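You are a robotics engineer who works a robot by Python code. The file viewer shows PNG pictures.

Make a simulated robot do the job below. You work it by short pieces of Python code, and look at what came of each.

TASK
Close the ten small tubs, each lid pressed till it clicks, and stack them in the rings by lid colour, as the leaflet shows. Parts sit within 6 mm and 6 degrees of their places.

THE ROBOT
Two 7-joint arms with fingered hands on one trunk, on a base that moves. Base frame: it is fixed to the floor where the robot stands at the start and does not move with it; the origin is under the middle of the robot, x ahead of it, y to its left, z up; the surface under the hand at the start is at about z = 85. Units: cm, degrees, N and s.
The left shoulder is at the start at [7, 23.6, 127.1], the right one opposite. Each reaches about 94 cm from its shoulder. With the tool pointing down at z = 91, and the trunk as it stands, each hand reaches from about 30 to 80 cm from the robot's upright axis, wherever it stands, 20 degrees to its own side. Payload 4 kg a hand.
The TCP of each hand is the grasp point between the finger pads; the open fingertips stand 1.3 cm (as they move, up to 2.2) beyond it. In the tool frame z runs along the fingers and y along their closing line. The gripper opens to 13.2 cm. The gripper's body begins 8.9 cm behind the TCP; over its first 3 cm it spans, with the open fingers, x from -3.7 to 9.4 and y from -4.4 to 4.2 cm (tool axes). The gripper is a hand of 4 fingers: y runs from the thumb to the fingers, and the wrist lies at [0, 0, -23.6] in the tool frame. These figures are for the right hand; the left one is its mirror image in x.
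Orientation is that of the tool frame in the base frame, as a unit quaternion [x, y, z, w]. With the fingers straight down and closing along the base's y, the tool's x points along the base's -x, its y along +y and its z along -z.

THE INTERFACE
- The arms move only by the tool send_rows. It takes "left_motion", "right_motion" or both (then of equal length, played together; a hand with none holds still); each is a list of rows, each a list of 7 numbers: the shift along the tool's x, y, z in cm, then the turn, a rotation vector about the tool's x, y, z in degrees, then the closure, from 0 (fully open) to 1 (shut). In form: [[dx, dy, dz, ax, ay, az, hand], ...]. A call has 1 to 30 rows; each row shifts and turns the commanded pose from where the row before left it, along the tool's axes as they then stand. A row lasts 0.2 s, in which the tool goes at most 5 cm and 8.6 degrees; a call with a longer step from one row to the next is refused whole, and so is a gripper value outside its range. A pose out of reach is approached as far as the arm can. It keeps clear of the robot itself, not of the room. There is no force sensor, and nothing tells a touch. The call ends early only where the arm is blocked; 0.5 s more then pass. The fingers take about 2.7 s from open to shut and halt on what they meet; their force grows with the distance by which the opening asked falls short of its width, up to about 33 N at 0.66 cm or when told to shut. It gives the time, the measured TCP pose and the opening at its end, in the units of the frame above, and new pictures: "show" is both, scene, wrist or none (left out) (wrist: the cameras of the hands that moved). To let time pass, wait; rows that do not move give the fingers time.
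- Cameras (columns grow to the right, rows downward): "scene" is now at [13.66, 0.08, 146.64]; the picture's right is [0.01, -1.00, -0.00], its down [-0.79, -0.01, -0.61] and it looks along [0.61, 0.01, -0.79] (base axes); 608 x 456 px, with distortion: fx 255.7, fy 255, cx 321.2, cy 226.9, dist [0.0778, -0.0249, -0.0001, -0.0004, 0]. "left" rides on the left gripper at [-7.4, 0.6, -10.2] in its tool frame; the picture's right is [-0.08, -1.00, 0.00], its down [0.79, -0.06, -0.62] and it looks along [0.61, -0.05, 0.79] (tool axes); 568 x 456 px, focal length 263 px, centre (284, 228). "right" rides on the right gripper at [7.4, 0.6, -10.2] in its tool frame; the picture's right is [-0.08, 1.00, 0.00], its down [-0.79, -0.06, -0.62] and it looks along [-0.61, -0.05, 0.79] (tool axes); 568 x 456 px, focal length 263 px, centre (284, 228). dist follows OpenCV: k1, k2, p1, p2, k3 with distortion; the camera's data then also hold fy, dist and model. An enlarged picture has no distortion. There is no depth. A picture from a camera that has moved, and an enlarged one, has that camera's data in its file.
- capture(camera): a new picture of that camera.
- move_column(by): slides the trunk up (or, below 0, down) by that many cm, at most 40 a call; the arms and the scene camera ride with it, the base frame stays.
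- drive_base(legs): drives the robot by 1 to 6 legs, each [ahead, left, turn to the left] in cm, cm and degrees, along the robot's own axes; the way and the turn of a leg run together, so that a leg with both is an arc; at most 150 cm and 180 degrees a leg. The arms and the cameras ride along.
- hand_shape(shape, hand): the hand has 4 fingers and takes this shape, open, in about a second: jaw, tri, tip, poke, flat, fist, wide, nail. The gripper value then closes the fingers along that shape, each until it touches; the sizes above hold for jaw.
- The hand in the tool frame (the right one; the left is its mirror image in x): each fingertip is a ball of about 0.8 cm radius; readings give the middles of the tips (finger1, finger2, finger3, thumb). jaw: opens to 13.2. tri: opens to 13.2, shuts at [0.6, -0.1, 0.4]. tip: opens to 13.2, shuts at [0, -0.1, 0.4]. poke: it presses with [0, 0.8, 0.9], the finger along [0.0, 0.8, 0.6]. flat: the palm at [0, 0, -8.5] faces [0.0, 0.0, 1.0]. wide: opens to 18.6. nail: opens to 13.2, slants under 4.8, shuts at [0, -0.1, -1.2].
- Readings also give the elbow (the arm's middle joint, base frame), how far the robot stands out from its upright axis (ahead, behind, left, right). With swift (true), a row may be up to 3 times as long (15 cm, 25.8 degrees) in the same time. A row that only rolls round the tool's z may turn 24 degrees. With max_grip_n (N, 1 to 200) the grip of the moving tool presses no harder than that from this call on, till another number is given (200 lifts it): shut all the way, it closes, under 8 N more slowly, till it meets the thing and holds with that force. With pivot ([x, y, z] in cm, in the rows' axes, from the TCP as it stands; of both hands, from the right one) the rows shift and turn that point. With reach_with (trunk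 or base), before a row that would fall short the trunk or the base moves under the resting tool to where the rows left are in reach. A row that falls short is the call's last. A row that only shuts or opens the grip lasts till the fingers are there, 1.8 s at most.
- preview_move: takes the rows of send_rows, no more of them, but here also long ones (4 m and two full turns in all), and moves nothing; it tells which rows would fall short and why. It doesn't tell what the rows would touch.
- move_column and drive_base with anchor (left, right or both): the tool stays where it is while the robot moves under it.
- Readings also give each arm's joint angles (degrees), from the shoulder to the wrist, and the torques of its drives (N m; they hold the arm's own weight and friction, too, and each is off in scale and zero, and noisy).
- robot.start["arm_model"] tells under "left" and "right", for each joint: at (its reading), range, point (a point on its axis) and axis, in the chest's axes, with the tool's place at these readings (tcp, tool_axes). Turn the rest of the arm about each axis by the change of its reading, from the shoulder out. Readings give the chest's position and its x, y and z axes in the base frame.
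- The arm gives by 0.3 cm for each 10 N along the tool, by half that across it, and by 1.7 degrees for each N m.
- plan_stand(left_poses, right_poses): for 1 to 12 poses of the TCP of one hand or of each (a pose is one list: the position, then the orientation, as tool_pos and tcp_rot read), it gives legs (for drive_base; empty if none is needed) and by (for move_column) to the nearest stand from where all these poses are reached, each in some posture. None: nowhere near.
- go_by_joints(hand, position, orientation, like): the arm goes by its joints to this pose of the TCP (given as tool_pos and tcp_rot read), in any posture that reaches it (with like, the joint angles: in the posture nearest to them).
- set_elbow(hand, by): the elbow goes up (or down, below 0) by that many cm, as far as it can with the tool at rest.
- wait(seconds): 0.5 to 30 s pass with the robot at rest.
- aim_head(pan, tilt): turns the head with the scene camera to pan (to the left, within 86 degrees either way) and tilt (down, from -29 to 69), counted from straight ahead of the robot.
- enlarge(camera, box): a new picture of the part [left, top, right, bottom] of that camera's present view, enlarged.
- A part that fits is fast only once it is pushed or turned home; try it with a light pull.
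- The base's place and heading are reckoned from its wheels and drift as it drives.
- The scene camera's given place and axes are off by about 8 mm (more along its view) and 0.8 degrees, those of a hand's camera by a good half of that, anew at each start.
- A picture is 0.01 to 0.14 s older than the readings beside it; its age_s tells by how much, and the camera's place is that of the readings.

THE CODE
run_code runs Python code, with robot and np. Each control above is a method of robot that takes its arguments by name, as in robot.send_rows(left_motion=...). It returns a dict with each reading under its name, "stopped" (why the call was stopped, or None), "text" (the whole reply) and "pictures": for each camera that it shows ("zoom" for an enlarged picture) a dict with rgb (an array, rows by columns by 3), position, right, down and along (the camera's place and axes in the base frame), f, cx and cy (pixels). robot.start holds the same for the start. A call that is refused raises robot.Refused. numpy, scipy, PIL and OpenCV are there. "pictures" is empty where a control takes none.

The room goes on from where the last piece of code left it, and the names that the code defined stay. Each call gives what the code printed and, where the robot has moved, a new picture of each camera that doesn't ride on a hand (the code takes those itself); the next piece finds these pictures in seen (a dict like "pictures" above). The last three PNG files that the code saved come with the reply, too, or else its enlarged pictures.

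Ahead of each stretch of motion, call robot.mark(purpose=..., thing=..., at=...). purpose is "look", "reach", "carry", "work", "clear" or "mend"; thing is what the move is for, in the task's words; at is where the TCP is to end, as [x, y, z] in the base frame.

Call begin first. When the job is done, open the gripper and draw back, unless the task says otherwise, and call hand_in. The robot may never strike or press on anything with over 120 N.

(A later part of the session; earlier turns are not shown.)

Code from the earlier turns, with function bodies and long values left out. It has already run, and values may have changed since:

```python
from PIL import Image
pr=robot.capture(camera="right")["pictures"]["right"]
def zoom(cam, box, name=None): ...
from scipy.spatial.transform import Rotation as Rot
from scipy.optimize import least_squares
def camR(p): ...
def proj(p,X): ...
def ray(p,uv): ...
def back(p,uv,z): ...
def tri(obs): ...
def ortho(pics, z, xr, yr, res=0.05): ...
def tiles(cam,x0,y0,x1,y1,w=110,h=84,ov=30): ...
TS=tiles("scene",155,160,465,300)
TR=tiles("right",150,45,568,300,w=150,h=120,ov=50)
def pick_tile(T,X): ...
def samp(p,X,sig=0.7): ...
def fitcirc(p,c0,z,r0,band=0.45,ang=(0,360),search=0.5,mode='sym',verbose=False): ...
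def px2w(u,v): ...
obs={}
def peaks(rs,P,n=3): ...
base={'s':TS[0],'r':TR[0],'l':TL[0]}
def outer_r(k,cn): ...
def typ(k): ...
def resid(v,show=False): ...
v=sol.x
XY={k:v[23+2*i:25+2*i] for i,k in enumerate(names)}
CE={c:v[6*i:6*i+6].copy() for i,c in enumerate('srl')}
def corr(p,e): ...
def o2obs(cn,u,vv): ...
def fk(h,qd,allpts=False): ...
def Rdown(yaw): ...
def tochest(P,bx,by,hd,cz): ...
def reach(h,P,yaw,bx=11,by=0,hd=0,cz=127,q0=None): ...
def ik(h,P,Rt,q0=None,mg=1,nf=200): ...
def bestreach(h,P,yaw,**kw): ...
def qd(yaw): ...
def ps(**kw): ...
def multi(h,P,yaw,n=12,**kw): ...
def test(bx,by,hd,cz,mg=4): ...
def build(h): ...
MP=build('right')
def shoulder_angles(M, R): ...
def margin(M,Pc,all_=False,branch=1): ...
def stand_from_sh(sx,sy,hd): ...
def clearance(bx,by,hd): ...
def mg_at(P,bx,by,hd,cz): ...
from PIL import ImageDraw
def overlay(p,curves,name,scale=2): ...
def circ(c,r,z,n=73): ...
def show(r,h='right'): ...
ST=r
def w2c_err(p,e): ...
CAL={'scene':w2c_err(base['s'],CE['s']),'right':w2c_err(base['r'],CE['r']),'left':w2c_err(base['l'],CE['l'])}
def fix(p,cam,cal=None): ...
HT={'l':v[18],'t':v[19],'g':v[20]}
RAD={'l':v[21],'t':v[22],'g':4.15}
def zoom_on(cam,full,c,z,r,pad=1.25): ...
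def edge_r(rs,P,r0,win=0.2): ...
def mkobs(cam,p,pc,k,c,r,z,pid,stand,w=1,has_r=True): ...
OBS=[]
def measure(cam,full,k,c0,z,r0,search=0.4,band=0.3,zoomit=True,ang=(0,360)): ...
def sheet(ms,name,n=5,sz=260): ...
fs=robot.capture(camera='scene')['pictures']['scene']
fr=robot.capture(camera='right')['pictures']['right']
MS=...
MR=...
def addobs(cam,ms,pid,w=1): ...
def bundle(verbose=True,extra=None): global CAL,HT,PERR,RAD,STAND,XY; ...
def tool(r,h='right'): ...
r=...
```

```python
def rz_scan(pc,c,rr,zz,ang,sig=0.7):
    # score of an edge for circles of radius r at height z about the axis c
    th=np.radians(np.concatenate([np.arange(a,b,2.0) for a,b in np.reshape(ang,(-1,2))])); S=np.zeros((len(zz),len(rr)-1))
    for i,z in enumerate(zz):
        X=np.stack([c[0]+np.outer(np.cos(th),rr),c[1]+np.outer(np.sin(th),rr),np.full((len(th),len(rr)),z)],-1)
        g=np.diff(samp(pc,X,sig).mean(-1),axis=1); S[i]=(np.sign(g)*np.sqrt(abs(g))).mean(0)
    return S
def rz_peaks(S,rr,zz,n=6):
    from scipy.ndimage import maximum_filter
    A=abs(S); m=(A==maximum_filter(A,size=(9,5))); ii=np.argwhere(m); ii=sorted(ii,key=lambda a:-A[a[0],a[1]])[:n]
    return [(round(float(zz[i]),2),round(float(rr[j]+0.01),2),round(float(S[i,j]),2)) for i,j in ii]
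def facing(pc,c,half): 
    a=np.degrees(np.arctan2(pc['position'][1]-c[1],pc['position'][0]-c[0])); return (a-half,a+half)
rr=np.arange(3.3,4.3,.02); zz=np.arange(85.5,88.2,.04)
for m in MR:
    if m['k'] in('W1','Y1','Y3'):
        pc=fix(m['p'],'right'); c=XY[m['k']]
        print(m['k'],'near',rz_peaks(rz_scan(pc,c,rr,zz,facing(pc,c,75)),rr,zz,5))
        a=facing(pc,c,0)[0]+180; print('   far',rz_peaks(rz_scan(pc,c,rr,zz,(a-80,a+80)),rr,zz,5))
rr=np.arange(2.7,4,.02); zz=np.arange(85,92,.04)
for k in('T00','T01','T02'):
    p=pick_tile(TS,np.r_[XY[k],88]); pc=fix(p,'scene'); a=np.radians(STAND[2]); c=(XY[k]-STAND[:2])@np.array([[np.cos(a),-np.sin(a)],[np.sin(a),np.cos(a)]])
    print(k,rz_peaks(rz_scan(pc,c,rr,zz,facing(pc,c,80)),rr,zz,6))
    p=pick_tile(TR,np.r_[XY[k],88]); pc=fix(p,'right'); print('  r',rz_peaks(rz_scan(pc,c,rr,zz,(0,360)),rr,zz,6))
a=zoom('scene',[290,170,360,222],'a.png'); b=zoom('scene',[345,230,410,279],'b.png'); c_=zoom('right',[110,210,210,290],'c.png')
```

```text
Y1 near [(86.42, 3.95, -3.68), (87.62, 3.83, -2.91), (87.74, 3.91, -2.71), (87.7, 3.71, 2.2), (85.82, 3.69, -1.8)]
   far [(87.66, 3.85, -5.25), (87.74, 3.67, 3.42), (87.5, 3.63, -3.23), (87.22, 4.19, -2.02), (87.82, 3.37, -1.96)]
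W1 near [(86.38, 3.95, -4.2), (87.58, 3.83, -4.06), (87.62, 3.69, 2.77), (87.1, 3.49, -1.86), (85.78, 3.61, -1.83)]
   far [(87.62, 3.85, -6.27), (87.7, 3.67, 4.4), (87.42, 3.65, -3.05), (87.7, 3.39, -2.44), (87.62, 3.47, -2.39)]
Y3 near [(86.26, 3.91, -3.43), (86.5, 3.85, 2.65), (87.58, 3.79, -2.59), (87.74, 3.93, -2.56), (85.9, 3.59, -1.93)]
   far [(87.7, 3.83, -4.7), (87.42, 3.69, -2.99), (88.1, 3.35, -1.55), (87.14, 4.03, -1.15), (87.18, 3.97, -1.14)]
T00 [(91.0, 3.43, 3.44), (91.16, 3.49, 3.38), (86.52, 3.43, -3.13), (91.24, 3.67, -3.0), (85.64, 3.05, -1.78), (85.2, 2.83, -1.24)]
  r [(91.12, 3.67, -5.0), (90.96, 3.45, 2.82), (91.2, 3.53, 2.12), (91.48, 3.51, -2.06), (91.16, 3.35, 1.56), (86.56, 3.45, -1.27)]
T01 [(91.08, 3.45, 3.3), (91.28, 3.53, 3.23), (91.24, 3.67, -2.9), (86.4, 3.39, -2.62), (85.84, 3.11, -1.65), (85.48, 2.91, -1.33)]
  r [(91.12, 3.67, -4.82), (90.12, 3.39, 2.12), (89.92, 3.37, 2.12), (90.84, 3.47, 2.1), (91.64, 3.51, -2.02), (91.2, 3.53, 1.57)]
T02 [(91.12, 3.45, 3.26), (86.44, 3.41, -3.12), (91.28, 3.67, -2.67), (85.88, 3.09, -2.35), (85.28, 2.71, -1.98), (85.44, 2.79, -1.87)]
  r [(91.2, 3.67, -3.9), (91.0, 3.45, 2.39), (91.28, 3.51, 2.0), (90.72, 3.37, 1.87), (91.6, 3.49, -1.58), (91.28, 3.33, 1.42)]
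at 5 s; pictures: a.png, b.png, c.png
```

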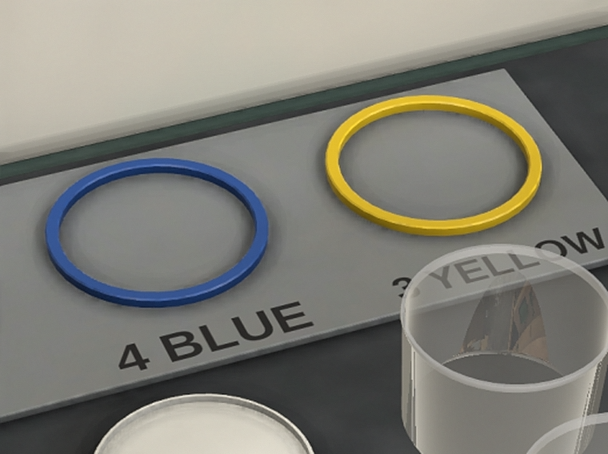

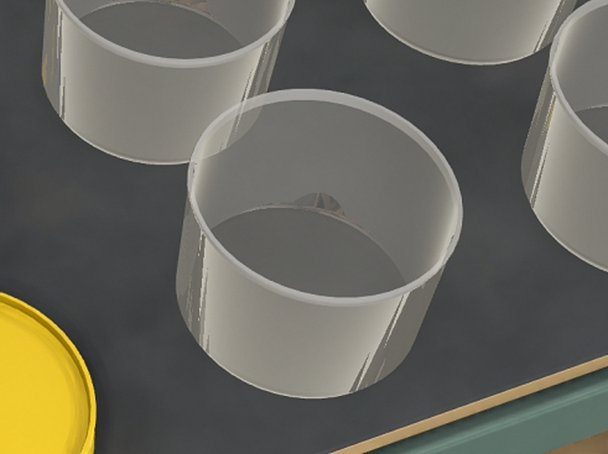

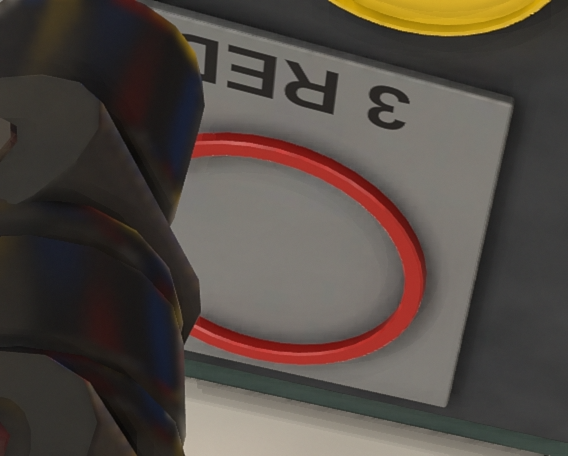

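```python
YAW=-3.3; RD=Rdown(YAW)
P0,R0=tool(ST); CMD={'P':P0.copy(),'R':R0.copy(),'g':0.0}; LOG=[]
def dense(pts,rad=4.0):
    pts=[np.array(p,float) for p in pts]; out=[pts[0]]
    for i in range(1,len(pts)-1):
        a,b,c=pts[i-1],pts[i],pts[i+1]; la,lc=np.linalg.norm(b-a),np.linalg.norm(c-b)
        rr_=rad[i-1] if np.ndim(rad) else rad
        ra=min(rr_,la*(0.95 if i==1 else 0.5)); rc=min(rr_,lc*(0.95 if i==len(pts)-2 else 0.5))
        s=b+(a-b)/la*ra; e=b+(c-b)/lc*rc
        out+=[(1-t)**2*s+2*t*(1-t)*b+t*t*e for t in np.linspace(0,1,15)]
    out.append(pts[-1]); return np.array(out)
def profile(L,vmax,acc,vend,nmin=1):
    s=np.linspace(0,L,400); v_=np.minimum(vmax,np.minimum(np.sqrt((0.35*acc)**2+2*acc*s),np.sqrt(vend**2+2*0.7*acc*(L-s))))
    t=np.r_[0,np.cumsum(np.diff(s)/(0.5*(v_[1:]+v_[:-1])))]; n=max(int(np.ceil(t[-1])),nmin)
    return np.interp(np.linspace(0,t[-1],n+1)[1:],t,s)
def plan(pts,R=None,g=None,vmax=4.2,acc=1.3,vend=0.4,rad=4.0,gwin=(0,0.7),nmin=1):
    D=dense([CMD['P']]+list(pts),rad); sl=np.r_[0,np.cumsum(np.linalg.norm(np.diff(D,axis=0),axis=1))]
    R=CMD['R'] if R is None else R; rv=Rot.from_matrix(CMD['R'].T@R).as_rotvec()
    nmin=max(nmin,int(np.ceil(np.degrees(np.linalg.norm(rv))/5)))
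    ss=profile(max(sl[-1],1e-3),vmax,acc,vend,nmin); n=len(ss); g=CMD['g'] if g is None else g
    rows=[]; Pp,Rp=CMD['P'],CMD['R']
    for i,s in enumerate(ss):
        P=np.array([np.interp(s,sl,D[:,j]) for j in range(3)]); u=(i+1)/n; us=u*u*(3-2*u)
        Rn=CMD['R']@Rot.from_rotvec(rv*us).as_matrix(); ug=np.clip((u-gwin[0])/(gwin[1]-gwin[0]),0,1)
        rows.append([float(x) for x in np.r_[Rp.T@(P-Pp),np.degrees(Rot.from_matrix(Rp.T@Rn).as_rotvec()),CMD['g']+(g-CMD['g'])*ug]]); Pp,Rp=P,Rn
    return rows
def send(rows,quiet=False,**kw):
    global ST
    r=robot.send_rows(right_motion=rows,**kw); ST=r
    for w in rows:
        CMD['P']=CMD['P']+CMD['R']@np.array(w[:3]); CMD['R']=CMD['R']@Rot.from_rotvec(np.radians(w[3:6])).as_matrix(); CMD['g']=w[6]
    P,R=tool(r); e=P-CMD['P']; er=np.degrees(Rot.from_matrix(R@CMD['R'].T).as_rotvec()); LOG.append((CMD['P'].copy(),e,er,r))
    if not quiet: print('t %.1f'%r['t'],'n',len(rows),'cmd',CMD['P'].round(2),'err',e.round(2),er.round(2),'open',r['right_opening'],'tips',r['right_fingertips'],'J',r['right_joint angles'],'tq',r['right_joint torques'])
    if r['stopped']: print('STOPPED',r['stopped'],r['text']); raise RuntimeError('stopped')
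    return r
def prev(rows): 
    t=robot.preview_move(right_motion=rows)['text']; return t
def cap(cam='right'): return robot.capture(camera=cam)['pictures'][cam]
def camrel(p):
    P,R=tool(ST); return (R.T@(p['position']-P)).round(2),np.degrees(Rot.from_matrix((camR(p)@R)@(camR(pr)@tool(robot.start)[1]).T).as_rotvec()).round(2)
tgt=np.r_[XY['T00'],95.5]
rows=plan([np.r_[XY['T00']+[0,3],99.5],tgt],R=RD,g=0.28)
print(len(rows),prev(rows))
```

```text
12 right hand would fall short: row 7, 8, 9, 10, 11, 12 (row 7: joint 3, 5 at its end (1 is at the shoulder); short by 1.8 cm and 1.0 degrees; another posture of the arm reaches the last pose; with reach_with the robot looks for a place from which the rows are in reach)
right fingertips at the last pose, as now bent (base frame): [[44.7, 1.4, 95.1], [47.0, 1.2, 95.1], [49.3, 1.1, 95.1], [46.2, -13.6, 95.2]]
at 5 s; pictures: scene
```

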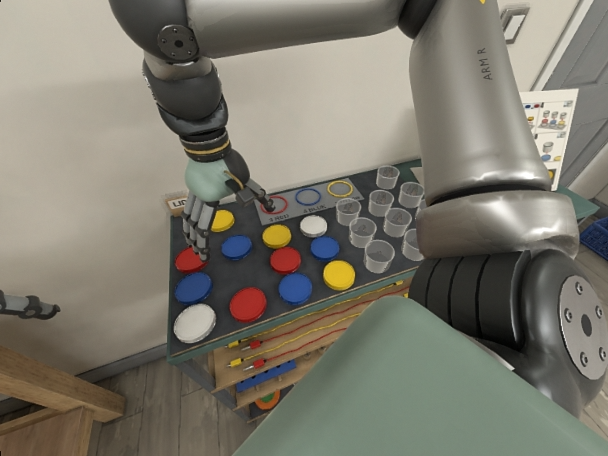

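```python
BASE=(4.51,25.5,20.9)
def allsol(M,Pc,tol=0.3):
    D=Pc-M['S']; rho=np.hypot(D[0],D[1]); idx=np.array(M['tree'].query_ball_point([rho,-D[2]],tol))
    if len(idx)==0: return np.zeros((0,6)),np.zeros(0)
    h=np.array([D[0],D[1],0])/rho; z=np.array([0,0,-1.]); W=np.array([h,np.cross(z,h),z]).T
    B=np.stack([M['H'][idx],np.cross(M['Z'][idx],M['H'][idx]),M['Z'][idx]],1); R=W@B
    Q=np.concatenate([np.c_[q,M['g'][idx]] for q in shoulder_angles(M,R)]); mg=np.minimum(Q-M['rg'][:6,0],M['rg'][:6,1]-Q).min(1)
    return Q[mg>=-0.01],mg[mg>=-0.01]
def clusters(Q,mg):
    from scipy.cluster.hierarchy import fclusterdata
    if len(Q)<2: return []
    lab=fclusterdata(Q,12,criterion='distance',method='single'); return [(Q[lab==l][mg[lab==l].argmax()].round(0).astype(int).tolist(),int(mg[lab==l].max()),[int(Q[lab==l][:,2].min()),int(Q[lab==l][:,2].max())]) for l in set(lab)]
for k,z in(('T00',95.5),('T00',90),('Y2',87),('B4',87),('T01',90),('T10',90),('R3',87),('B3',87),('T20',90),('RB',90),('RR',90),('Y3',87),('B2',87),('T32',90)):
    Pc=tochest(np.r_[XY[k],z],*BASE,119.5)[0]; print(k,z,round(np.hypot(*(Pc-MP['S'])[:2]),1))
    for c in clusters(*allsol(MP,Pc)): print('     ',c)
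```

```text
T00 95.5 30.0
      ([14, 134, -30, 140, -51, 20], 4, [-31, -29])
      ([32, 115, -31, 138, -76, 16], 6, [-31, -31])
      ([42, 109, -36, 138, -84, 15], 0, [-36, -36])
      ([132, -9, 109, 140, 51, 20], 4, [99, 129])
      ([111, -12, 91, 138, 76, 16], 6, [85, 91])
T00 90 30.0
      ([112, -9, 103, 138, 68, 8], 6, [92, 116])
      ([39, 108, -45, 138, -76, 6], 6, [-44, -42])
      ([25, 114, -37, 138, -68, 8], 6, [-36, -32])
      ([57, 104, -58, 136, -84, 4], 0, [-58, -58])
Y2 87 27.7
      ([-26, 138, -4, 141, -34, 3], 3, [-5, -4])
      ([-32, 111, 19, 141, -68, 0], 3, [2, 28])
      ([133, -12, 141, 141, 34, 3], 3, [140, 142])
      ([125, -19, 133, 141, 46, 2], 3, [127, 132])
B4 87 30.2
      ([-61, 128, 52, 136, -68, 2], 4, [51, 53])
      ([-54, 132, 42, 136, -60, 3], 7, [25, 43])
      ([105, 56, -111, 135, -78, 0], 6, [-111, -108])
      ([126, 48, -138, 136, -60, 3], 7, [-142, -136])
      ([119, 52, -128, 136, -68, 2], 7, [-128, -126])
T01 90 35.6
      ([110, 11, 98, 126, 69, 9], 15, [91, 97])
      ([119, 12, 102, 128, 58, 12], 16, [101, 108])
      ([143, 19, 114, 129, 27, 16], 15, [113, 116])
      ([157, 25, 119, 129, 9, 18], 13, [119, 122])
      ([4, 140, -55, 129, -27, 16], 7, [-55, -54])
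      ([35, 125, -59, 128, -58, 12], 16, [-58, -55])
      ([49, 120, -65, 126, -69, 9], 15, [-73, -64])
T10 90 38.4
      ([-13, 133, -21, 123, -38, 18], 13, [-25, -21])
      ([-5, 117, -14, 122, -60, 14], 22, [-15, -13])
      ([-2, 110, -11, 120, -69, 10], 15, [-10, -7])
      ([132, 2, 126, 123, 38, 18], 20, [126, 134])
      ([122, -3, 117, 122, 52, 15], 19, [112, 117])
      ([109, -7, 106, 120, 69, 10], 15, [95, 105])
R3 87 35.8
      ([119, 29, -128, 126, -57, 8], 18, [-141, -128])
      ([113, 32, -121, 124, -64, 6], 19, [-120, -108])
      ([94, 37, -98, 123, -84, 0], 0, [-97, -97])
B3 87 36.9
      ([126, -12, 135, 124, 42, 12], 10, [118, 143])
      ([112, 74, -118, 122, -81, 2], 3, [-117, -117])
      ([122, 72, -130, 122, -76, 3], 7, [-130, -130])
      ([-33, 129, 9, 124, -48, 10], 18, [-2, 8])
      ([-40, 117, 24, 123, -63, 8], 21, [16, 30])
      ([-58, 108, 50, 122, -76, 3], 7, [49, 49])
T20 90 47.1
      ([117, 1, 118, 102, 57, 21], 24, [98, 117])
      ([122, 4, 124, 104, 48, 24], 23, [123, 140])
      ([-28, 127, -3, 104, -48, 24], 19, [-19, -3])
      ([-28, 121, 4, 102, -57, 21], 25, [3, 40])
      ([132, 75, -139, 98, -81, 9], 3, [-139, -139])
RB 90 59.4
      ([109, 7, 125, 64, 63, 33], 21, [101, 144])
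      ([113, 46, -136, 63, -70, 27], 10, [-146, -111])
      ([-58, 141, 20, 69, -51, 39], 6, [19, 39])
      ([-57, 144, 12, 70, -42, 42], 3, [7, 12])
RR 90 59.9
      ([109, 34, -132, 60, -70, 28], 13, [-144, -108])
      ([108, -4, 126, 63, 66, 32], 18, [103, 146])
Y3 87 63.3
      ([99, 11, -132, 40, -69, 36], 15, [-142, -107])
      ([88, -3, -132, 4, -84, 42], 0, [-135, -132])
      ([99, -9, 132, 40, 69, 36], 13, [107, 143])
      ([88, 5, 135, 3, 84, 45], 0, [135, 135])
      ([84, -6, 29, 3, 84, -60], 0, [29, 30])
      ([84, 7, -29, 3, -84, -60], 0, [-30, -26])
      ([68, -1, -23, 27, 81, -111], 3, [-26, -12])
      ([68, 2, 23, 27, -81, -111], 3, [12, 26])
      ([51, 0, 3, 62, -6, -112], 2, [-19, 20])
B2 87 49.7
      ([112, 14, -126, 94, -58, 20], 21, [-144, -99])
T32 90 64.7
      ([-52, 130, -19, 57, -18, 56], 13, [-21, 18])
      ([-54, 133, -28, 57, -2, 57], 12, [-47, -27])
      ([100, 54, -143, 20, -80, 44], 4, [-146, -140])
      ([108, 45, 127, 39, 64, 46], 19, [123, 145])
      ([62, 53, 40, 21, -76, -106], 7, [-3, 50])
      ([43, 41, 41, 56, -14, -112], 2, [40, 50])
      ([66, 47, 1, 21, 76, -106], 7, [-1, 17])
      ([41, 44, 26, 56, 26, -114], 1, [13, 26])
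      ([41, 43, 31, 56, 14, -112], 2, [31, 31])
at 5 s; pictures: none, as the robot has not moved
```

```python
def fam(Q,f):
    if f==1: return (Q[:,1]<90)&(Q[:,2]<-60)&(Q[:,5]>-30)
    if f==2: return (Q[:,1]<90)&(Q[:,2]>60)&(Q[:,5]>-30)
    if f==3: return (Q[:,1]>90)&(Q[:,5]>-30)
def fmargin(Pc,f,tol=0.45):
    Q,mg=allsol(MP,Pc,tol); k=fam(Q,f) if len(Q) else []
    return (int(mg[k].max()),Q[k][mg[k].argmax()]) if np.any(k) else (-1,None)
azs=list(range(60,-91,-10))
for f in(1,2):
  for dz in(-32,-22):
    print('family',f,'dz',dz); print('   ',' '.join('%4d'%a for a in azs))
    for r_ in(65,62,58,54,50,46,42,38,34,31,29):
        print(r_,'',' '.join('%4s'%(lambda m:'.' if m<0 else m)(fmargin(MP['S']+[r_*np.cos(np.radians(a)),r_*np.sin(np.radians(a)),dz],f)[0]) for a in azs))
print({k:(int(np.hypot(*(tochest(np.r_[XY[k],90],*BASE,119.5)[0]-MP['S'])[:2])),int(np.degrees(np.arctan2(*(tochest(np.r_[XY[k],90],*BASE,119.5)[0]-MP['S'])[1::-1])))) for k in XY})
```

```text
family 1 dz -32
      60   50   40   30   20   10    0  -10  -20  -30  -40  -50  -60  -70  -80  -90
65     .    .    .    0    9   12   11   10   10    9    8    7    6    4    4    7
62     .    .    .    9   18   17   16   15   13   12   11    9    6    1    .    .
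58     .    .    8   16   21   19   18   16   15   13   10    7    0    .    .    .
54     .    5   13   21   22   21   19   16   15   12    9    3    .    .    .    .
50     1   10   18   25   23   21   18   17   14   10    6    .    .    .    .    .
46     5   13   21   25   22   21   19   16   13    9    3    .    .    .    .    .
42     9   17   24   26   24   21   19   15   12    7    .    .    .    .    .    .
38    12   20   22   22   22   21   18   15   11    4    .    .    .    .    .    .
34    14   15   15   15   15   15   15   15   10    3    .    .    .    .    .    .
31     9    9    9    9    9    9    9    9    9    1    .    .    .    .    .    .
29     6    6    6    6    6    6    6    6    6    0    .    .    .    .    .    .
family 1 dz -22
      60   50   40   30   20   10    0  -10  -20  -30  -40  -50  -60  -70  -80  -90
65     .    .    .    0    6    4    1    .    .    .    .    .    .    .    .    .
62     .    .    .    8   15   13   11    9    7    4    2    .    .    .    .    .
58     .    .    8   15   19   16   14   11    9    6    1    .    .    .    .    .
54     .    6   14   21   21   18   15   12    9    4    0    .    .    .    .    .
50     3   12   19   25   22   19   16   12    9    3    .    .    .    .    .    .
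46     8   16   23   27   23   19   16   12    7    2    .    .    .    .    .    .
42    12   20   27   27   24   20   16   12    6    0    .    .    .    .    .    .
38    16   21   21   21   21   21   16   12    6    .    .    .    .    .    .    .
34    13   13   13   13   13   13   13   10    4    .    .    .    .    .    .    .
31     7    7    7    7    7    7    7    7    3    .    .    .    .    .    .    .
29     3    3    3    3    3    3    3    3    3    .    .    .    .    .    .    .
family 2 dz -32
      60   50   40   30   20   10    0  -10  -20  -30  -40  -50  -60  -70  -80  -90
65     .    .    .    .    4   10   11   12   12   13   15   16   20   24   36   21
62     .    .    .    .    .    1    9   17   18   19   21   23   26   31   36   27
58     .    .    .    .    .    .    4   12   20   22   24   27   30   34   36   31
54     .    .    .    .    .    .    1    9   16   24   26   28   32   37   37   32
50     .    .    .    .    .    .    .    6   14   21   27   30   33   38   37   34
46     .    .    .    .    .    .    .    4   11   19   26   31   34   39   38   35
42     .    .    .    .    .    .    .    2    9   16   24   31   31   31   31   31
38     .    .    .    .    .    .    .    1    8   15   22   22   22   22   22   22
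34     .    .    .    .    .    .    .    .    6   13   15   15   15   15   15   15
31     .    .    .    .    .    .    .    .    4    9    9    9    9    9    9    9
29     .    .    .    .    .    .    .    .    4    4    6    6    6    6    6    6
family 2 dz -22
      60   50   40   30   20   10    0  -10  -20  -30  -40  -50  -60  -70  -80  -90
65     .    .    .    .    .    .    1    4    7   10   12   18   25   32   22    7
62     .    .    .    .    .    2   10   13   15   18   21   25   30   32   25   16
58     .    .    .    .    .    .    5   13   19   22   25   29   34   32   27   21
54     .    .    .    .    .    .    2    9   17   24   27   31   35   33   28   25
50     .    .    .    .    .    .    .    6   13   21   28   33   35   33   30   27
46     .    .    .    .    .    .    .    4   11   18   25   33   34   33   31   28
42     .    .    .    .    .    .    .    2    9   16   23   28   30   30   30   29
38     .    .    .    .    .    .    .    0    7   15   19   21   21   21   21   21
34     .    .    .    .    .    .    .    .    6   12   12   13   13   13   13   13
31     .    .    .    .    .    .    .    .    5    6    7    7    7    7    7    7
29     .    .    .    .    .    .    .    .    3    3    3    3    3    3    3    3
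{'B1': (51, 1), 'B2': (49, 17), 'B3': (36, -23), 'B4': (30, -2), 'R1': (56, 11), 'R2': (38, -7), 'R3': (35, 14), 'RB': (59, -27), 'RR': (59, -15), 'RY': (61, -37), 'T00': (30, -45), 'T01': (35, -62), 'T02': (43, -73), 'T10': (38, -40), 'T11': (42, -54), 'T12': (49, -66), 'T20': (47, -37), 'T21': (50, -49), 'T22': (56, -59), 'T32': (64, -52), 'W1': (45, -24), 'W2': (43, 25), 'Y1': (47, -10), 'Y2': (27, -24), 'Y3': (63, 0)}
at 5 s; pictures: none, as the robot has not moved
```

```python
azs=list(range(50,-71,-10))
for dz in(-38,-44,-50,-56):
    print('family 1 dz',dz); print('   ',' '.join('%4d'%a for a in azs))
    for r_ in(64,62,58,54,50,46,42,38,34):
        print(r_,'',' '.join('%4s'%(lambda m:'.' if m<0 else m)(fmargin(MP['S']+[r_*np.cos(np.radians(a)),r_*np.sin(np.radians(a)),dz],1)[0]) for a in azs))
picks={k:np.r_[XY[k],90 if k[0]=='T' else 87.5] for k in XY if k[0]!='W' and k not in('RR','RB','RY')}
def table(bx,by,hd,czs=(119,124,129,134,140),f=1):
    print('stand',round(bx,1),round(by,1),hd,'clear',round(clearance(bx,by,hd),1),czs)
    print('  ',{k:[fmargin(tochest(P,bx,by,hd,cz)[0],f)[0] for cz in czs] for k,P in picks.items()})
    for k in('RR','RB','RY'): print('  ',k,{z:[fmargin(tochest(np.r_[XY[k],z],bx,by,hd,cz)[0],f)[0] for cz in czs] for z in(90,97,103,110)})
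for sx,sy,hd in[(18.5,4,0),(19,3,3)]:
    table(*stand_from_sh(sx,sy,hd),hd)
```

```text
family 1 dz -38
      50   40   30   20   10    0  -10  -20  -30  -40  -50  -60  -70
64     .    .    1   11   16   16   16   15   15   15   15   15   15
62     .    .    8   17   19   18   18   18   16   16   15   13   12
58     .    7   15   22   21   20   19   18   18   16   15   11    .
54     5   13   21   22   22   20   19   19   18   13   12    .    .
50     9   18   25   22   22   20   19   18   16   13    7    .    .
46    13   20   25   24   22   21   18   18   15   11    .    .    .
42    16   24   25   24   22   20   19   16   13    9    .    .    .
38    18   25   25   24   22   20   18   16   12    .    .    .    .
34    19   19   19   19   19   19   16   15   10    .    .    .    .
family 1 dz -44
      50   40   30   20   10    0  -10  -20  -30  -40  -50  -60  -70
64     .    .    .    7    9   10   11   12   14   16   18   20   23
62     .    .    4   14   19   20   20   21   21   21   21   22   24
58     .    6   14   22   22   22   22   22   22   22   21   21    .
54     4   12   20   24   24   23   22   22   22   21   19   19    .
50     9   17   24   24   24   23   22   22   22   21   18    .    .
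46    12   19   25   24   24   23   22   22   20   19   18    .    .
42    15   22   24   24   24   23   22   22   20   19    .    .    .
38    18   24   24   24   23   22   22   19   19   16    .    .    .
34    20   24   23   22   22   22   21   21   18   17    .    .    .
family 1 dz -50
      50   40   30   20   10    0  -10  -20  -30  -40  -50  -60  -70
64     .    .    .    .    .    .    .    .    1    5    9   13   19
62     .    .    .    9   15   16   19   20   22   23   25   28   29
58     .    4   13   20   24   24   25   25   26   27   28   30   34
54     3   12   19   25   25   25   26   27   27   28   28   30    .
50     9   16   24   25   25   25   25   25   26   28   28   30    .
46    13   20   24   24   25   25   26   27   27   27   28    .    .
42    15   22   24   24   25   25   26   27   27   27   27    .    .
38    18   24   24   24   24   24   25   26   27   27    .    .    .
34    20   23   24   24   24   24   24   25   27   28    .    .    .
family 1 dz -56
      50   40   30   20   10    0  -10  -20  -30  -40  -50  -60  -70
64     .    .    .    .    .    .    .    .    .    .    .    .    .
62     .    .    .    .    .    .    .    .    1    5   11   16   22
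58     .    .    8   16   24   26   27   28   30   31   34   37   41
54     2   10   17   25   27   28   29   30   31   33   36   39   45
50     9   16   23   26   28   28   30   30   31   33   36   40   44
46    13   20   26   27   28   28   30   31   32   33   36   42    .
42    16   23   25   26   28   28   30   30   33   34   37   43    .
38    19   24   25   27   28   28   29   31   33   36   40    .    .
34    21   24   25   27   27   28   30   31   34   36   39    .    .
stand 11.4 27.2 0 clear 3.6 (119, 124, 129, 134, 140)
   {'B1': [23, 24, 23, 24, 24], 'B2': [16, 15, 15, 14, 14], 'B3': [18, 19, 21, 24, 27], 'B4': [10, 13, 18, 23, 24], 'R1': [12, 11, 10, 9, 5], 'R2': [22, 23, 23, 24, 25], 'R3': [22, 25, 24, 24, 24], 'T00': [6, 9, 13, 18, 25], 'T01': [-1, -1, 7, 17, 27], 'T02': [-1, -1, -1, -1, 27], 'T10': [12, 14, 18, 21, 25], 'T11': [4, 9, 15, 21, 27], 'T12': [0, 6, 12, 21, 28], 'T20': [15, 16, 19, 22, 27], 'T21': [10, 15, 18, 22, 27], 'T22': [8, 12, 17, 22, 27], 'T32': [9, 12, 15, 11, -1], 'Y1': [22, 22, 24, 24, 27], 'Y2': [4, 7, 13, 18, 25], 'Y3': [7, 6, 3, -1, -1]}
   RR {90: [16, 18, 19, 21, 22], 97: [13, 16, 18, 19, 21], 103: [10, 13, 15, 17, 19], 110: [-1, 8, 12, 15, 17]}
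   RB {90: [15, 18, 19, 22, 24], 97: [12, 15, 16, 19, 21], 103: [7, 12, 14, 16, 19], 110: [0, 6, 10, 13, 16]}
   RY {90: [13, 16, 18, 21, 23], 97: [9, 12, 15, 18, 21], 103: [3, 7, 12, 14, 18], 110: [-1, 1, 6, 10, 13]}
stand 10.7 25.8 3 clear 3.7 (119, 124, 129, 134, 140)
   {'B1': [23, 23, 23, 24, 25], 'B2': [17, 16, 16, 15, 14], 'B3': [18, 19, 21, 24, 27], 'B4': [10, 13, 18, 23, 24], 'R1': [13, 13, 12, 10, 6], 'R2': [22, 22, 23, 24, 26], 'R3': [22, 25, 24, 24, 24], 'T00': [4, 7, 12, 16, 24], 'T01': [-1, -1, -1, 15, 28], 'T02': [-1, -1, -1, -1, -1], 'T10': [9, 13, 16, 21, 26], 'T11': [3, 8, 13, 19, 27], 'T12': [-1, 3, 10, 19, 28], 'T20': [13, 16, 19, 21, 26], 'T21': [10, 13, 18, 22, 27], 'T22': [6, 12, 16, 22, 27], 'T32': [9, 13, 16, 19, 8], 'Y1': [21, 22, 23, 24, 26], 'Y2': [4, 7, 12, 18, 25], 'Y3': [9, 8, 3, -1, -1]}
   RR {90: [16, 18, 19, 21, 22], 97: [13, 16, 18, 19, 21], 103: [10, 13, 15, 17, 19], 110: [1, 8, 12, 15, 16]}
   RB {90: [15, 18, 19, 22, 24], 97: [12, 15, 16, 19, 21], 103: [7, 12, 14, 16, 19], 110: [1, 7, 10, 13, 15]}
   RY {90: [13, 16, 19, 21, 24], 97: [9, 12, 15, 18, 21], 103: [4, 7, 11, 14, 18], 110: [-1, 1, 6, 10, 13]}
at 5 s; pictures: none, as the robot has not moved
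```

```python
czs=(127,130,132,134,137)
for k,zs in(('T20',(90,97)),('T21',(90,97)),('T10',(90,97)),('T32',(90,97)),('Y3',(87.5,94)),('R1',(87.5,94)),('B2',(87.5,94)),('RR',(90,97)),('RB',(90,97)),('RY',(90,97))):
    print(k,{z:[fmargin(tochest(np.r_[XY[k],z],*BASE,cz)[0],1)[0] for cz in czs] for z in zs})
for sx,sy,hd in[(18.5,-2,-2)]:
    table(*stand_from_sh(sx,sy,hd),hd,czs=(130,135,140,145))
```

```text
T20 {90: [12, 16, 18, 21, 23], 97: [4, 7, 10, 12, 16]}
T21 {90: [6, 13, 16, 19, 24], 97: [-1, 1, 3, 6, 13]}
T10 {90: [3, 10, 13, 18, 23], 97: [-1, -1, -1, 3, 10]}
T32 {90: [13, 15, 14, 12, 8], 97: [5, 9, 11, 13, 15]}
Y3 {87.5: [17, 18, 18, 12, 2], 94: [15, 16, 17, 18, 18]}
R1 {87.5: [22, 22, 22, 24, 24], 94: [21, 21, 21, 22, 22]}
B2 {87.5: [24, 24, 24, 24, 25], 94: [22, 23, 23, 24, 24]}
RR {90: [18, 19, 21, 22, 23], 97: [14, 16, 16, 18, 19]}
RB {90: [17, 19, 21, 22, 24], 97: [12, 14, 16, 17, 19]}
RY {90: [15, 18, 19, 21, 24], 97: [10, 12, 13, 15, 18]}
stand 12.2 21.4 -2 clear 2.8 (130, 135, 140, 145)
   {'B1': [17, 16, 15, 12], 'B2': [4, 3, 2, -1], 'B3': [22, 24, 26, 28], 'B4': [24, 24, 24, 25], 'R1': [-1, -1, -1, -1], 'R2': [24, 25, 25, 27], 'R3': [19, 18, 19, 19], 'T00': [10, 16, 22, 28], 'T01': [13, 21, 27, 31], 'T02': [-1, 19, 28, 36], 'T10': [20, 21, 25, 28], 'T11': [18, 22, 27, 31], 'T12': [15, 21, 27, 33], 'T20': [21, 24, 26, 28], 'T21': [19, 22, 27, 30], 'T22': [19, 22, 27, 31], 'T32': [19, 21, 23, 8], 'Y1': [24, 25, 25, 27], 'Y2': [15, 21, 25, 27], 'Y3': [-1, -1, -1, -1]}
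   RR {90: [19, 18, 11, -1], 97: [18, 19, 19, 15], 103: [16, 18, 19, 19], 110: [13, 15, 17, 18]}
   RB {90: [20, 22, 23, 18], 97: [18, 19, 21, 22], 103: [16, 18, 19, 21], 110: [12, 15, 17, 19]}
   RY {90: [19, 22, 24, 17], 97: [16, 19, 21, 23], 103: [13, 16, 18, 21], 110: [10, 13, 15, 18]}
at 5 s; pictures: none, as the robot has not moved
```

```python
tgt=np.r_[XY['T20'],95.5]
robot.mark(purpose="reach",thing="first tub",at=[float(x) for x in np.r_[XY['T20'],90.3].round(1)])
r=robot.move_column(by=13.5,anchor="right"); ST=r; show(r)
P0,R0=tool(ST); CMD={'P':P0.copy(),'R':R0.copy(),'g':0.0}
rows=plan([np.r_[XY['T20']+[-1,3],99.5],tgt],R=RD,g=0.28)
t=prev(rows); print(t)
if 'short' not in t:
    send(rows); fr=cap(); print(camrel(fr)); Image.fromarray(fr['rgb']).save('r.png')
```

```text
t 8.0 stopped None | pos [52.98, 24.23, 106.72] q [-0.181, 0.984, 0.0, -0.001] open 13.2 
 tips [[2.32, 7.42, 0.51], [-0.02, 7.43, 0.49], [-2.34, 7.47, 0.51], [-0.1, -7.49, 0.47]] 
 joints [117.4, 39.7, -115.0, 121.9, -73.3, 14.0, 79.7] tq [13.7, -3.04, 5.59, -2.39, 0.19, -0.06, 0.23] chest [4.76, 25.72, 133.18] base [4.5, 25.5, 20.9]
every row is in reach
right fingertips at the last pose, as now bent (base frame): [[62.5, 0.3, 95.1], [64.8, 0.1, 95.1], [67.1, 0.0, 95.1], [63.9, -14.7, 95.2]]
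t 11.3 n 12 cmd [64.54 -7.2  95.5 ] err [ 0.12 -0.09  0.24] [ 0.   -0.   -0.02] open 9.4 tips [[2.26, 5.43, 0.61], [-0.02, 5.47, 0.58], [-2.28, 5.5, 0.5], [-0.01, -5.68, 0.39]] J [113.9, 75.7, -130.3, 96.4, -72.3, 3.8, 43.5] tq [10.78, -7.18, 6.45, -0.67, -0.02, -0.05, 0.24]
(array([  7.28,   0.62, -10.38]), array([-0.08,  0.03,  0.13]))
at 11 s; pictures: scene, r.png
```

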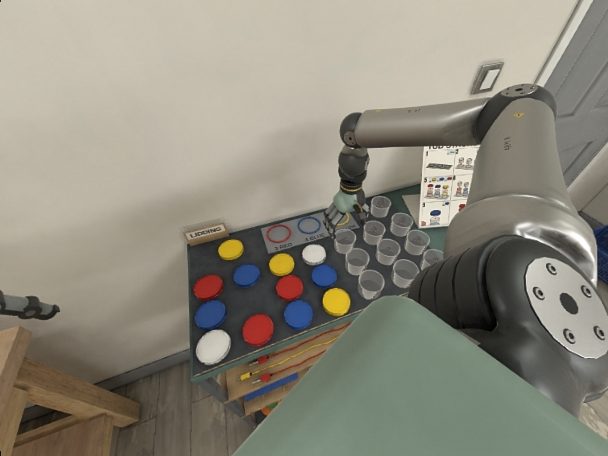

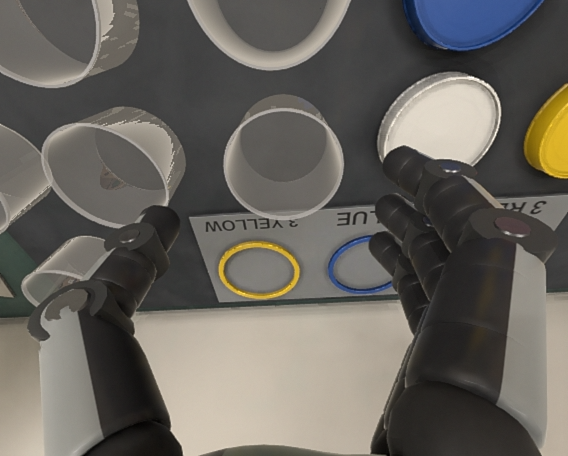

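```python
def camcmd(p): return (CMD['R'].T@(p['position']-CMD['P'])).round(2)
print(camcmd(fr))
M1=[measure('right',fr,k,XY[k],HT[typ(k)],RAD[typ(k)],search=0.5) for k in ['T20','T21','W1','RY','RB']]
for m in M1: print(m['k'],(m['c']-XY[m['k']]).round(2),round(m['r'],2),round(float(m['s'])))
fs=cap('scene')
M2=[measure('scene',fs,k,XY[k],HT[typ(k)],RAD[typ(k)],search=0.5) for k in ['W2','R3','B4','Y2','B2','R2','B3','B1','Y1','W1','R1','Y3','T00','T01','T10','T11','RR','RB']]
for m in M2: print(m['k'],(m['c']-XY[m['k']]).round(2),round(m['r'],2),round(float(m['s'])))
sheet(M1+M2[-5:],'s.png')
addobs('right',M1[:4],'r2'); addobs('scene',[m for m in M2 if m['k'][0]!='T'],'s2'); addobs('scene',[m for m in M2 if m['k'][0]=='T'],'s2',.5)
bundle()
```

```text
[  7.15   0.54 -10.62]
T20 [0.2 0.4] 3.68 296
T21 [0.19 0.29] 3.68 118
W1 [0.09 0.45] 3.86 223
RY [0.2  0.42] 4.29 280
RB [-0.19  0.38] 3.82 37
W2 [-0.02  0.04] 3.85 496
R3 [0.   0.04] 3.84 176
B4 [-0.01  0.05] 3.84 212
Y2 [-0.01  0.06] 3.85 336
B2 [-0.02  0.03] 3.85 182
R2 [-0.02  0.07] 3.85 168
B3 [-0.    0.06] 3.85 188
B1 [-0.04  0.05] 3.85 184
Y1 [-0.02  0.06] 3.85 290
W1 [-0.01  0.07] 3.85 452
R1 [-0.04  0.02] 3.85 145
Y3 [-0.04  0.04] 3.86 260
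T00 [0.02 0.05] 3.65 245
T01 [-0.    0.06] 3.67 187
T10 [0.01 0.04] 3.66 225
T11 [-0.02  0.09] 3.68 213
RR [-0.02  0.12] 4.11 145
RB [-0.01  0.13] 4.13 128
cost 36.4 rms 0.013 0.011
scene [ 0.44 -0.37 -1.25 -0.06 -0.02 -0.  ] [0.13 0.22 0.24 0.07 0.12 0.13]
right [ 0.46  0.11  0.14  0.13  0.75 -0.49] [0.15 0.21 0.24 0.08 0.12 0.13]
left [-0.01 -0.07  1.02 -0.23 -0.29 -0.  ] [0.18 0.22 0.3  0.27 0.14 0.15]
H,R [87.79 91.32 87.08  3.82  3.64] [0.29 0.29 0.3  0.01 0.01] stand [0.16 0.15 0.35]
{'l0': [-0.0, -0.0, 0.01, -0.02, -0.02, -0.0], 'r0': [0.04, 0.0, 0.03, -0.01, 0.06, -0.0], 'r1': [0.03, 0.02, -0.02, 0.03, 0.02, -0.08], 'r2': [-0.06, -0.02, -0.01, -0.01, -0.04, 0.05], 's0': [0.03, 0.0, -0.02, 0.01, 0.07, 0.05], 's1': [-0.02, -0.01, 0.0, -0.01, -0.03, -0.04], 's2': [-0.0, 0.0, 0.02, -0.0, -0.03, -0.01]}
{'B1': [66.41, 26.22], 'B2': [57.99, 37.65], 'B3': [56.3, 4.73], 'B4': [48.09, 16.17], 'R1': [66.97, 37.19], 'R2': [56.86, 15.71], 'R3': [48.65, 27.14], 'RB': [78.49, 0.58], 'RR': [79.06, 12.05], 'RY': [78.06, -10.91], 'T00': [46.98, -5.79], 'T01': [46.2, -17.06], 'T02': [45.86, -27.76], 'T10': [55.76, -6.23], 'T11': [55.19, -17.21], 'T12': [54.63, -28.21], 'T20': [64.69, -6.7], 'T21': [64.15, -17.68], 'T22': [63.57, -28.65], 'T32': [74.57, -27.19], 'W1': [65.27, 4.27], 'W2': [49.21, 38.11], 'Y1': [65.83, 15.25], 'Y2': [47.21, 5.04], 'Y3': [78.58, 28.66]} 0.18
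at 11 s; pictures: s.png
```

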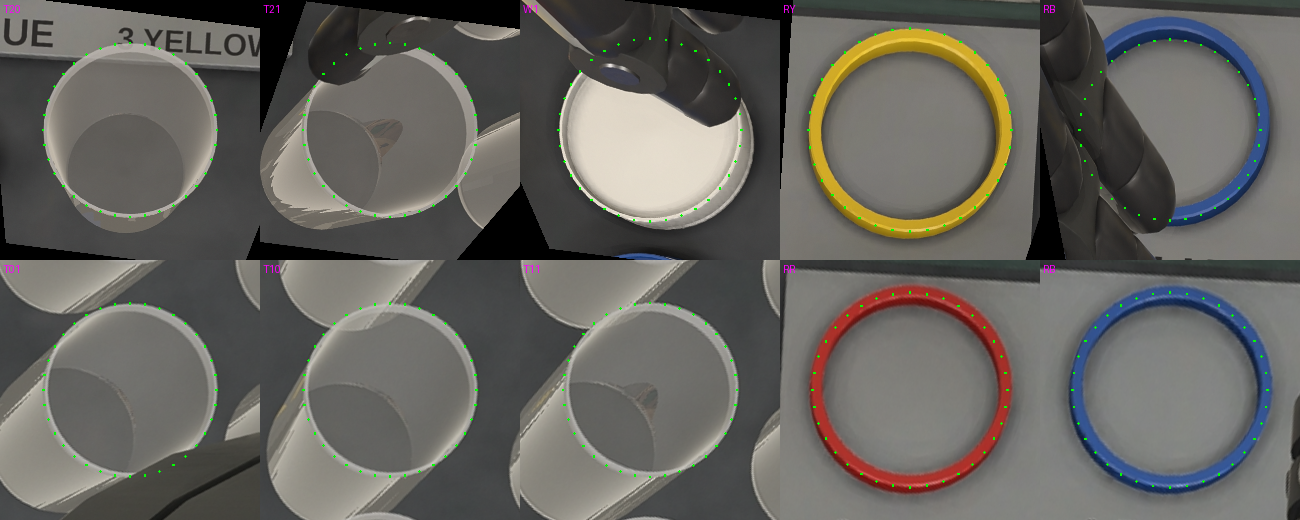

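```python
def sphere_outline(pc,X,r):
    d=X-pc['position']; L=np.linalg.norm(d); d=d/L; a=np.cross(d,[0.3,0.5,0.8]); a/=np.linalg.norm(a); b=np.cross(d,a); t=np.linspace(0,2*np.pi,50)
    return X+ (np.outer(np.cos(t),a)+np.outer(np.sin(t),b))*r/np.sqrt(1-(r/L)**2)
CREL=np.array([7.36,0.47,-10.39])
def tips_world(p,r):
    # tips tied to the picture's own camera pose by the mean mount offset
    Rt=camR(p).T@(camR(pr)@tool(robot.start)[1]); Pt=p['position']-Rt@CREL
    return Pt+np.array(r['right_fingertips'])@Rt.T
za=zoom('right',[100,170,220,266]); zb=zoom('right',[340,130,510,290])
for z_,n in((za,'a.png'),(zb,'b.png')):
    pc=fix(z_,'right'); T=tips_world(z_,ST)
    overlay(pc,[(sphere_outline(pc,X,0.8),'lime') for X in T],n); 
    im=Image.open(n).point(lambda x:255*(x/255)**0.55); im.save(n)
```

```text
at 11 s; pictures: a.png, b.png
```

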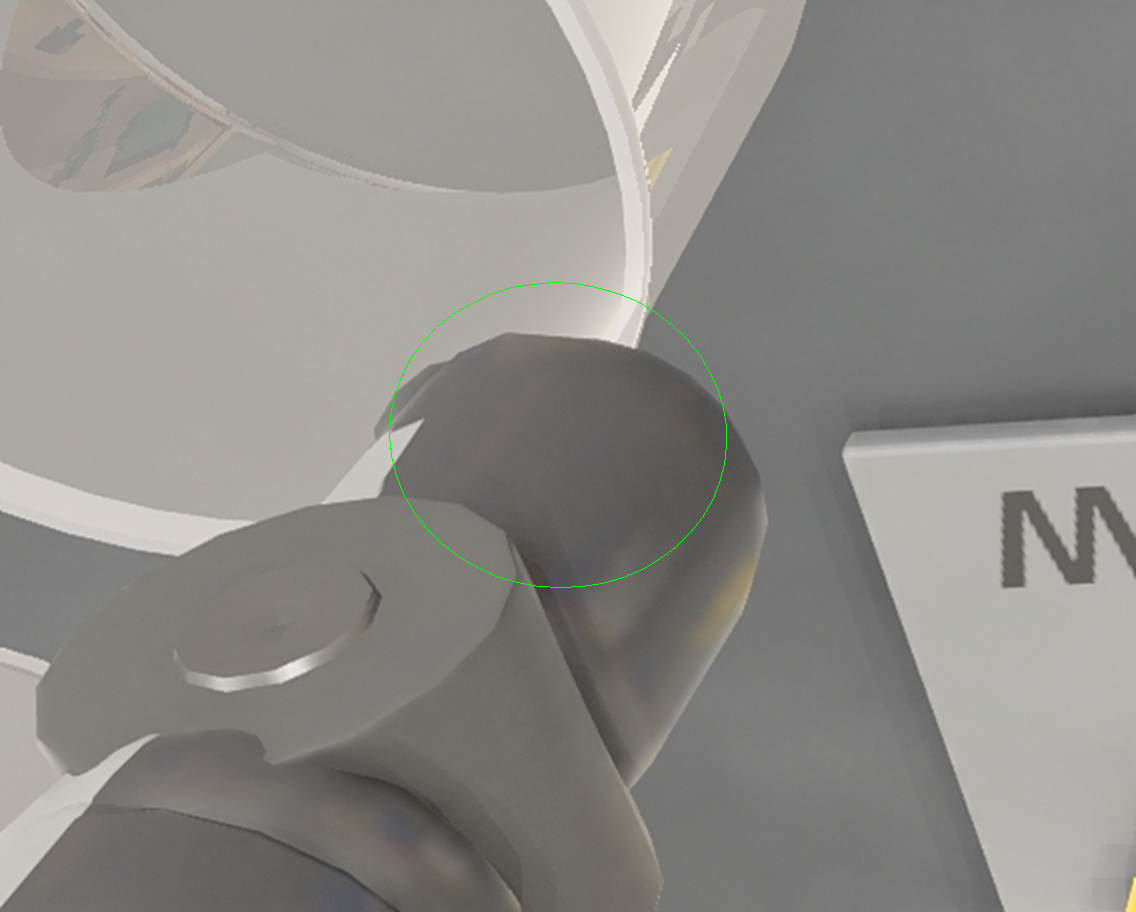

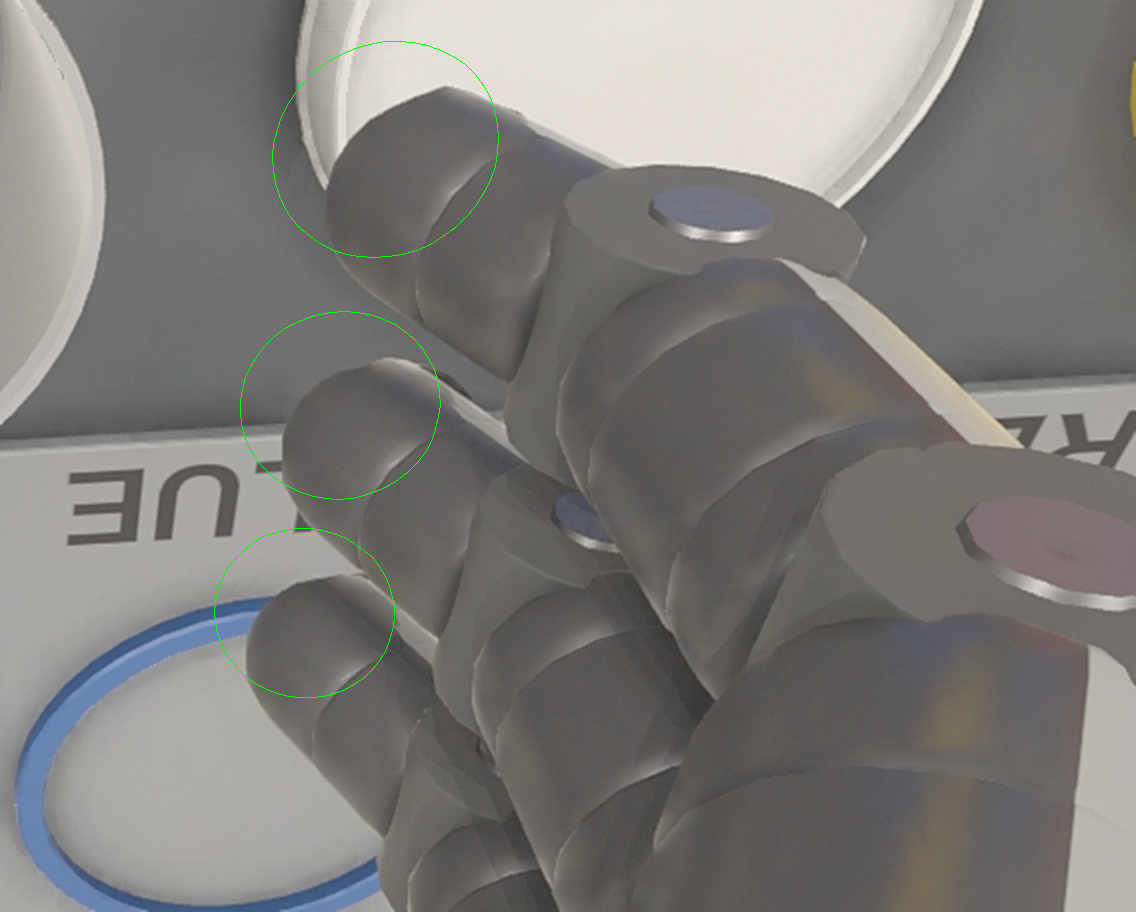

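```python
RCT=camR(pr)@tool(robot.start)[1]   # tool -> given camera frame
TOOLOBS=[]
def add_tip(z_,tip,shift,sd=0.08):
    pc=fix(z_,'right'); X=tips_world(z_,ST)[tip]; uv=proj(pc,X)+np.array(shift)/2
    d=np.array([(uv[0]-z_['cx'])/z_['f'],(uv[1]-z_['cy'])/z_['f'],1]); TOOLOBS.append((d/np.linalg.norm(d),np.array(ST['right_fingertips'][tip]),sd))
add_tip(za,3,(40+8,50-8),0.06); add_tip(zb,0,(54-6,46-6),0.1); add_tip(zb,1,(43-5,46-5),0.1); add_tip(zb,2,(32-5,47-5),0.1)
def extra(xy,x):
    e=x[6:12]; Re=Rot.from_rotvec(np.radians(e[3:])).as_matrix(); out=[]
    for d,Xt,sd in TOOLOBS: out+=list(np.cross(RCT@(Xt-CREL)-e[:3],Re@d)/sd)
    return np.array(out)
bundle(extra=extra)
for d,Xt,sd in TOOLOBS: print(np.cross(RCT@(Xt-CREL)-CAL['right'][:3],Rot.from_rotvec(np.radians(CAL['right'][3:])).as_matrix()@d).round(2))
def tcp_from_cam(p):
    Rt=camR(p).T@RCT; return p['position']-Rt@CREL,Rt
print('tcp from camera',tcp_from_cam(fr)[0].round(2),'reading',ST['right_tool_pos'],'cmd',CMD['P'].round(2))
m=measure('right',fr,'T20',XY['T20'],HT['t'],RAD['t']); print(m['c'],m['r'])
```

```text
cost 40.8 rms 0.013 0.012
scene [ 0.63 -0.15 -1.06 -0.05  0.06  0.08] [0.11 0.09 0.14 0.07 0.1  0.1 ]
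right [ 0.22 -0.17  0.24  0.13  0.67 -0.42] [0.05 0.05 0.1  0.08 0.1  0.1 ]
left [ 0.24 -0.11  1.31 -0.18 -0.34  0.09] [0.12 0.17 0.13 0.25 0.13 0.13]
H,R [87.56 91.09 86.86  3.82  3.64] [0.12 0.11 0.14 0.01 0.01] stand [0.12 0.19 0.34]
{'l0': [0.01, -0.0, 0.01, -0.01, -0.02, 0.01], 'r0': [0.04, 0.02, 0.05, -0.02, 0.07, 0.01], 'r1': [0.06, 0.01, -0.03, 0.04, 0.04, -0.06], 'r2': [-0.07, -0.01, -0.01, -0.02, -0.05, 0.05], 's0': [0.03, 0.02, -0.04, 0.0, 0.05, 0.05], 's1': [-0.02, -0.02, 0.01, -0.01, -0.03, -0.04], 's2': [-0.0, -0.0, 0.03, 0.0, -0.02, -0.01]}
{'B1': [66.28, 25.93], 'B2': [57.89, 37.37], 'B3': [56.14, 4.48], 'B4': [47.95, 15.93], 'R1': [66.86, 36.89], 'R2': [56.72, 15.45], 'R3': [48.54, 26.88], 'RB': [78.3, 0.28], 'RR': [78.89, 11.75], 'RY': [77.84, -11.19], 'T00': [46.8, -6.01], 'T01': [46.0, -17.27], 'T02': [45.63, -27.96], 'T10': [55.57, -6.47], 'T11': [54.98, -17.44], 'T12': [54.4, -28.42], 'T20': [64.5, -6.95], 'T21': [63.93, -17.93], 'T22': [63.34, -28.88], 'T32': [74.33, -27.45], 'W1': [65.1, 4.0], 'W2': [49.12, 37.85], 'Y1': [65.68, 14.97], 'Y2': [47.05, 4.81], 'Y3': [78.45, 28.35]} 0.09
[0.06 0.03 0.03]
[-0.05  0.06  0.04]
[-0.08  0.02  0.03]
[-0.11 -0.04  0.04]
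tcp from camera [64.73 -7.15 95.72] reading [64.66, -7.29, 95.74] cmd [64.54 -7.2  95.5 ]
[64.54647799 -6.85418148] 3.632365958369271
at 11 s; pictures: 129_zoom.png
```

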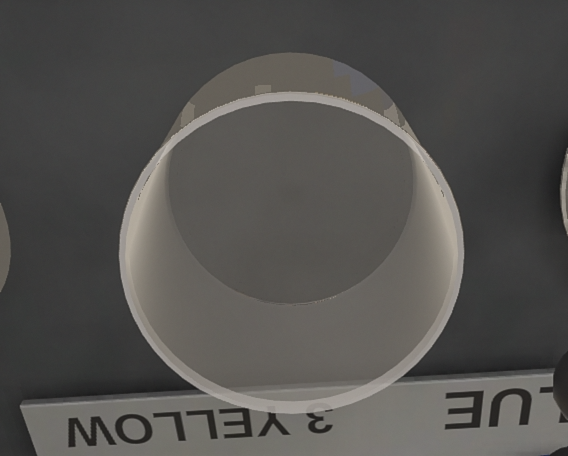

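```python
YT=RD[:,1]; XT=RD[:,0]
def off():  # measured (camera) TCP minus commanded
    return tcp_from_cam(fr)[0]-CMD['P']
o=off(); tg=np.r_[m['c'],HT['t']-1.0]+0.1*YT-o
send(plan([tg+[0,0,3],tg],vmax=2.5,rad=2))
send([[0,0,0,0,0,0,1.0]],max_grip_n=10)
fr=cap(); print(camrel(fr),off().round(2)); Image.fromarray(fr['rgb']).save('r.png')
```

```text
t 12.6 n 4 cmd [64.36 -6.8  89.87] err [-0.24  0.01  0.13] [ 0.   -0.   -0.02] open 9.4 tips [[2.26, 5.43, 0.61], [-0.02, 5.47, 0.58], [-2.28, 5.5, 0.5], [-0.01, -5.68, 0.39]] J [100.2, 74.6, -124.1, 94.4, -65.6, 0.8, 43.4] tq [11.15, -3.34, 6.03, -0.95, 0.19, 0.15, 0.21]
t 14.5 n 1 cmd [64.36 -6.8  89.87] err [-0.23  0.01  0.14] [-0.11  0.   -0.02] open 6.44 tips [[2.32, 3.12, 0.53], [0.02, 3.95, 0.53], [-2.28, 3.36, 0.52], [0.02, -4.9, 0.39]] J [100.2, 74.6, -124.1, 94.4, -65.6, 0.8, 43.4] tq [10.72, -3.81, 5.97, -0.73, 0.04, 0.03, 0.24]
(array([  7.32,   0.62, -10.34]), array([-0.09,  0.  ,  0.09])) [-0.19  0.16  0.08]
at 14 s; pictures: scene, r.png
```

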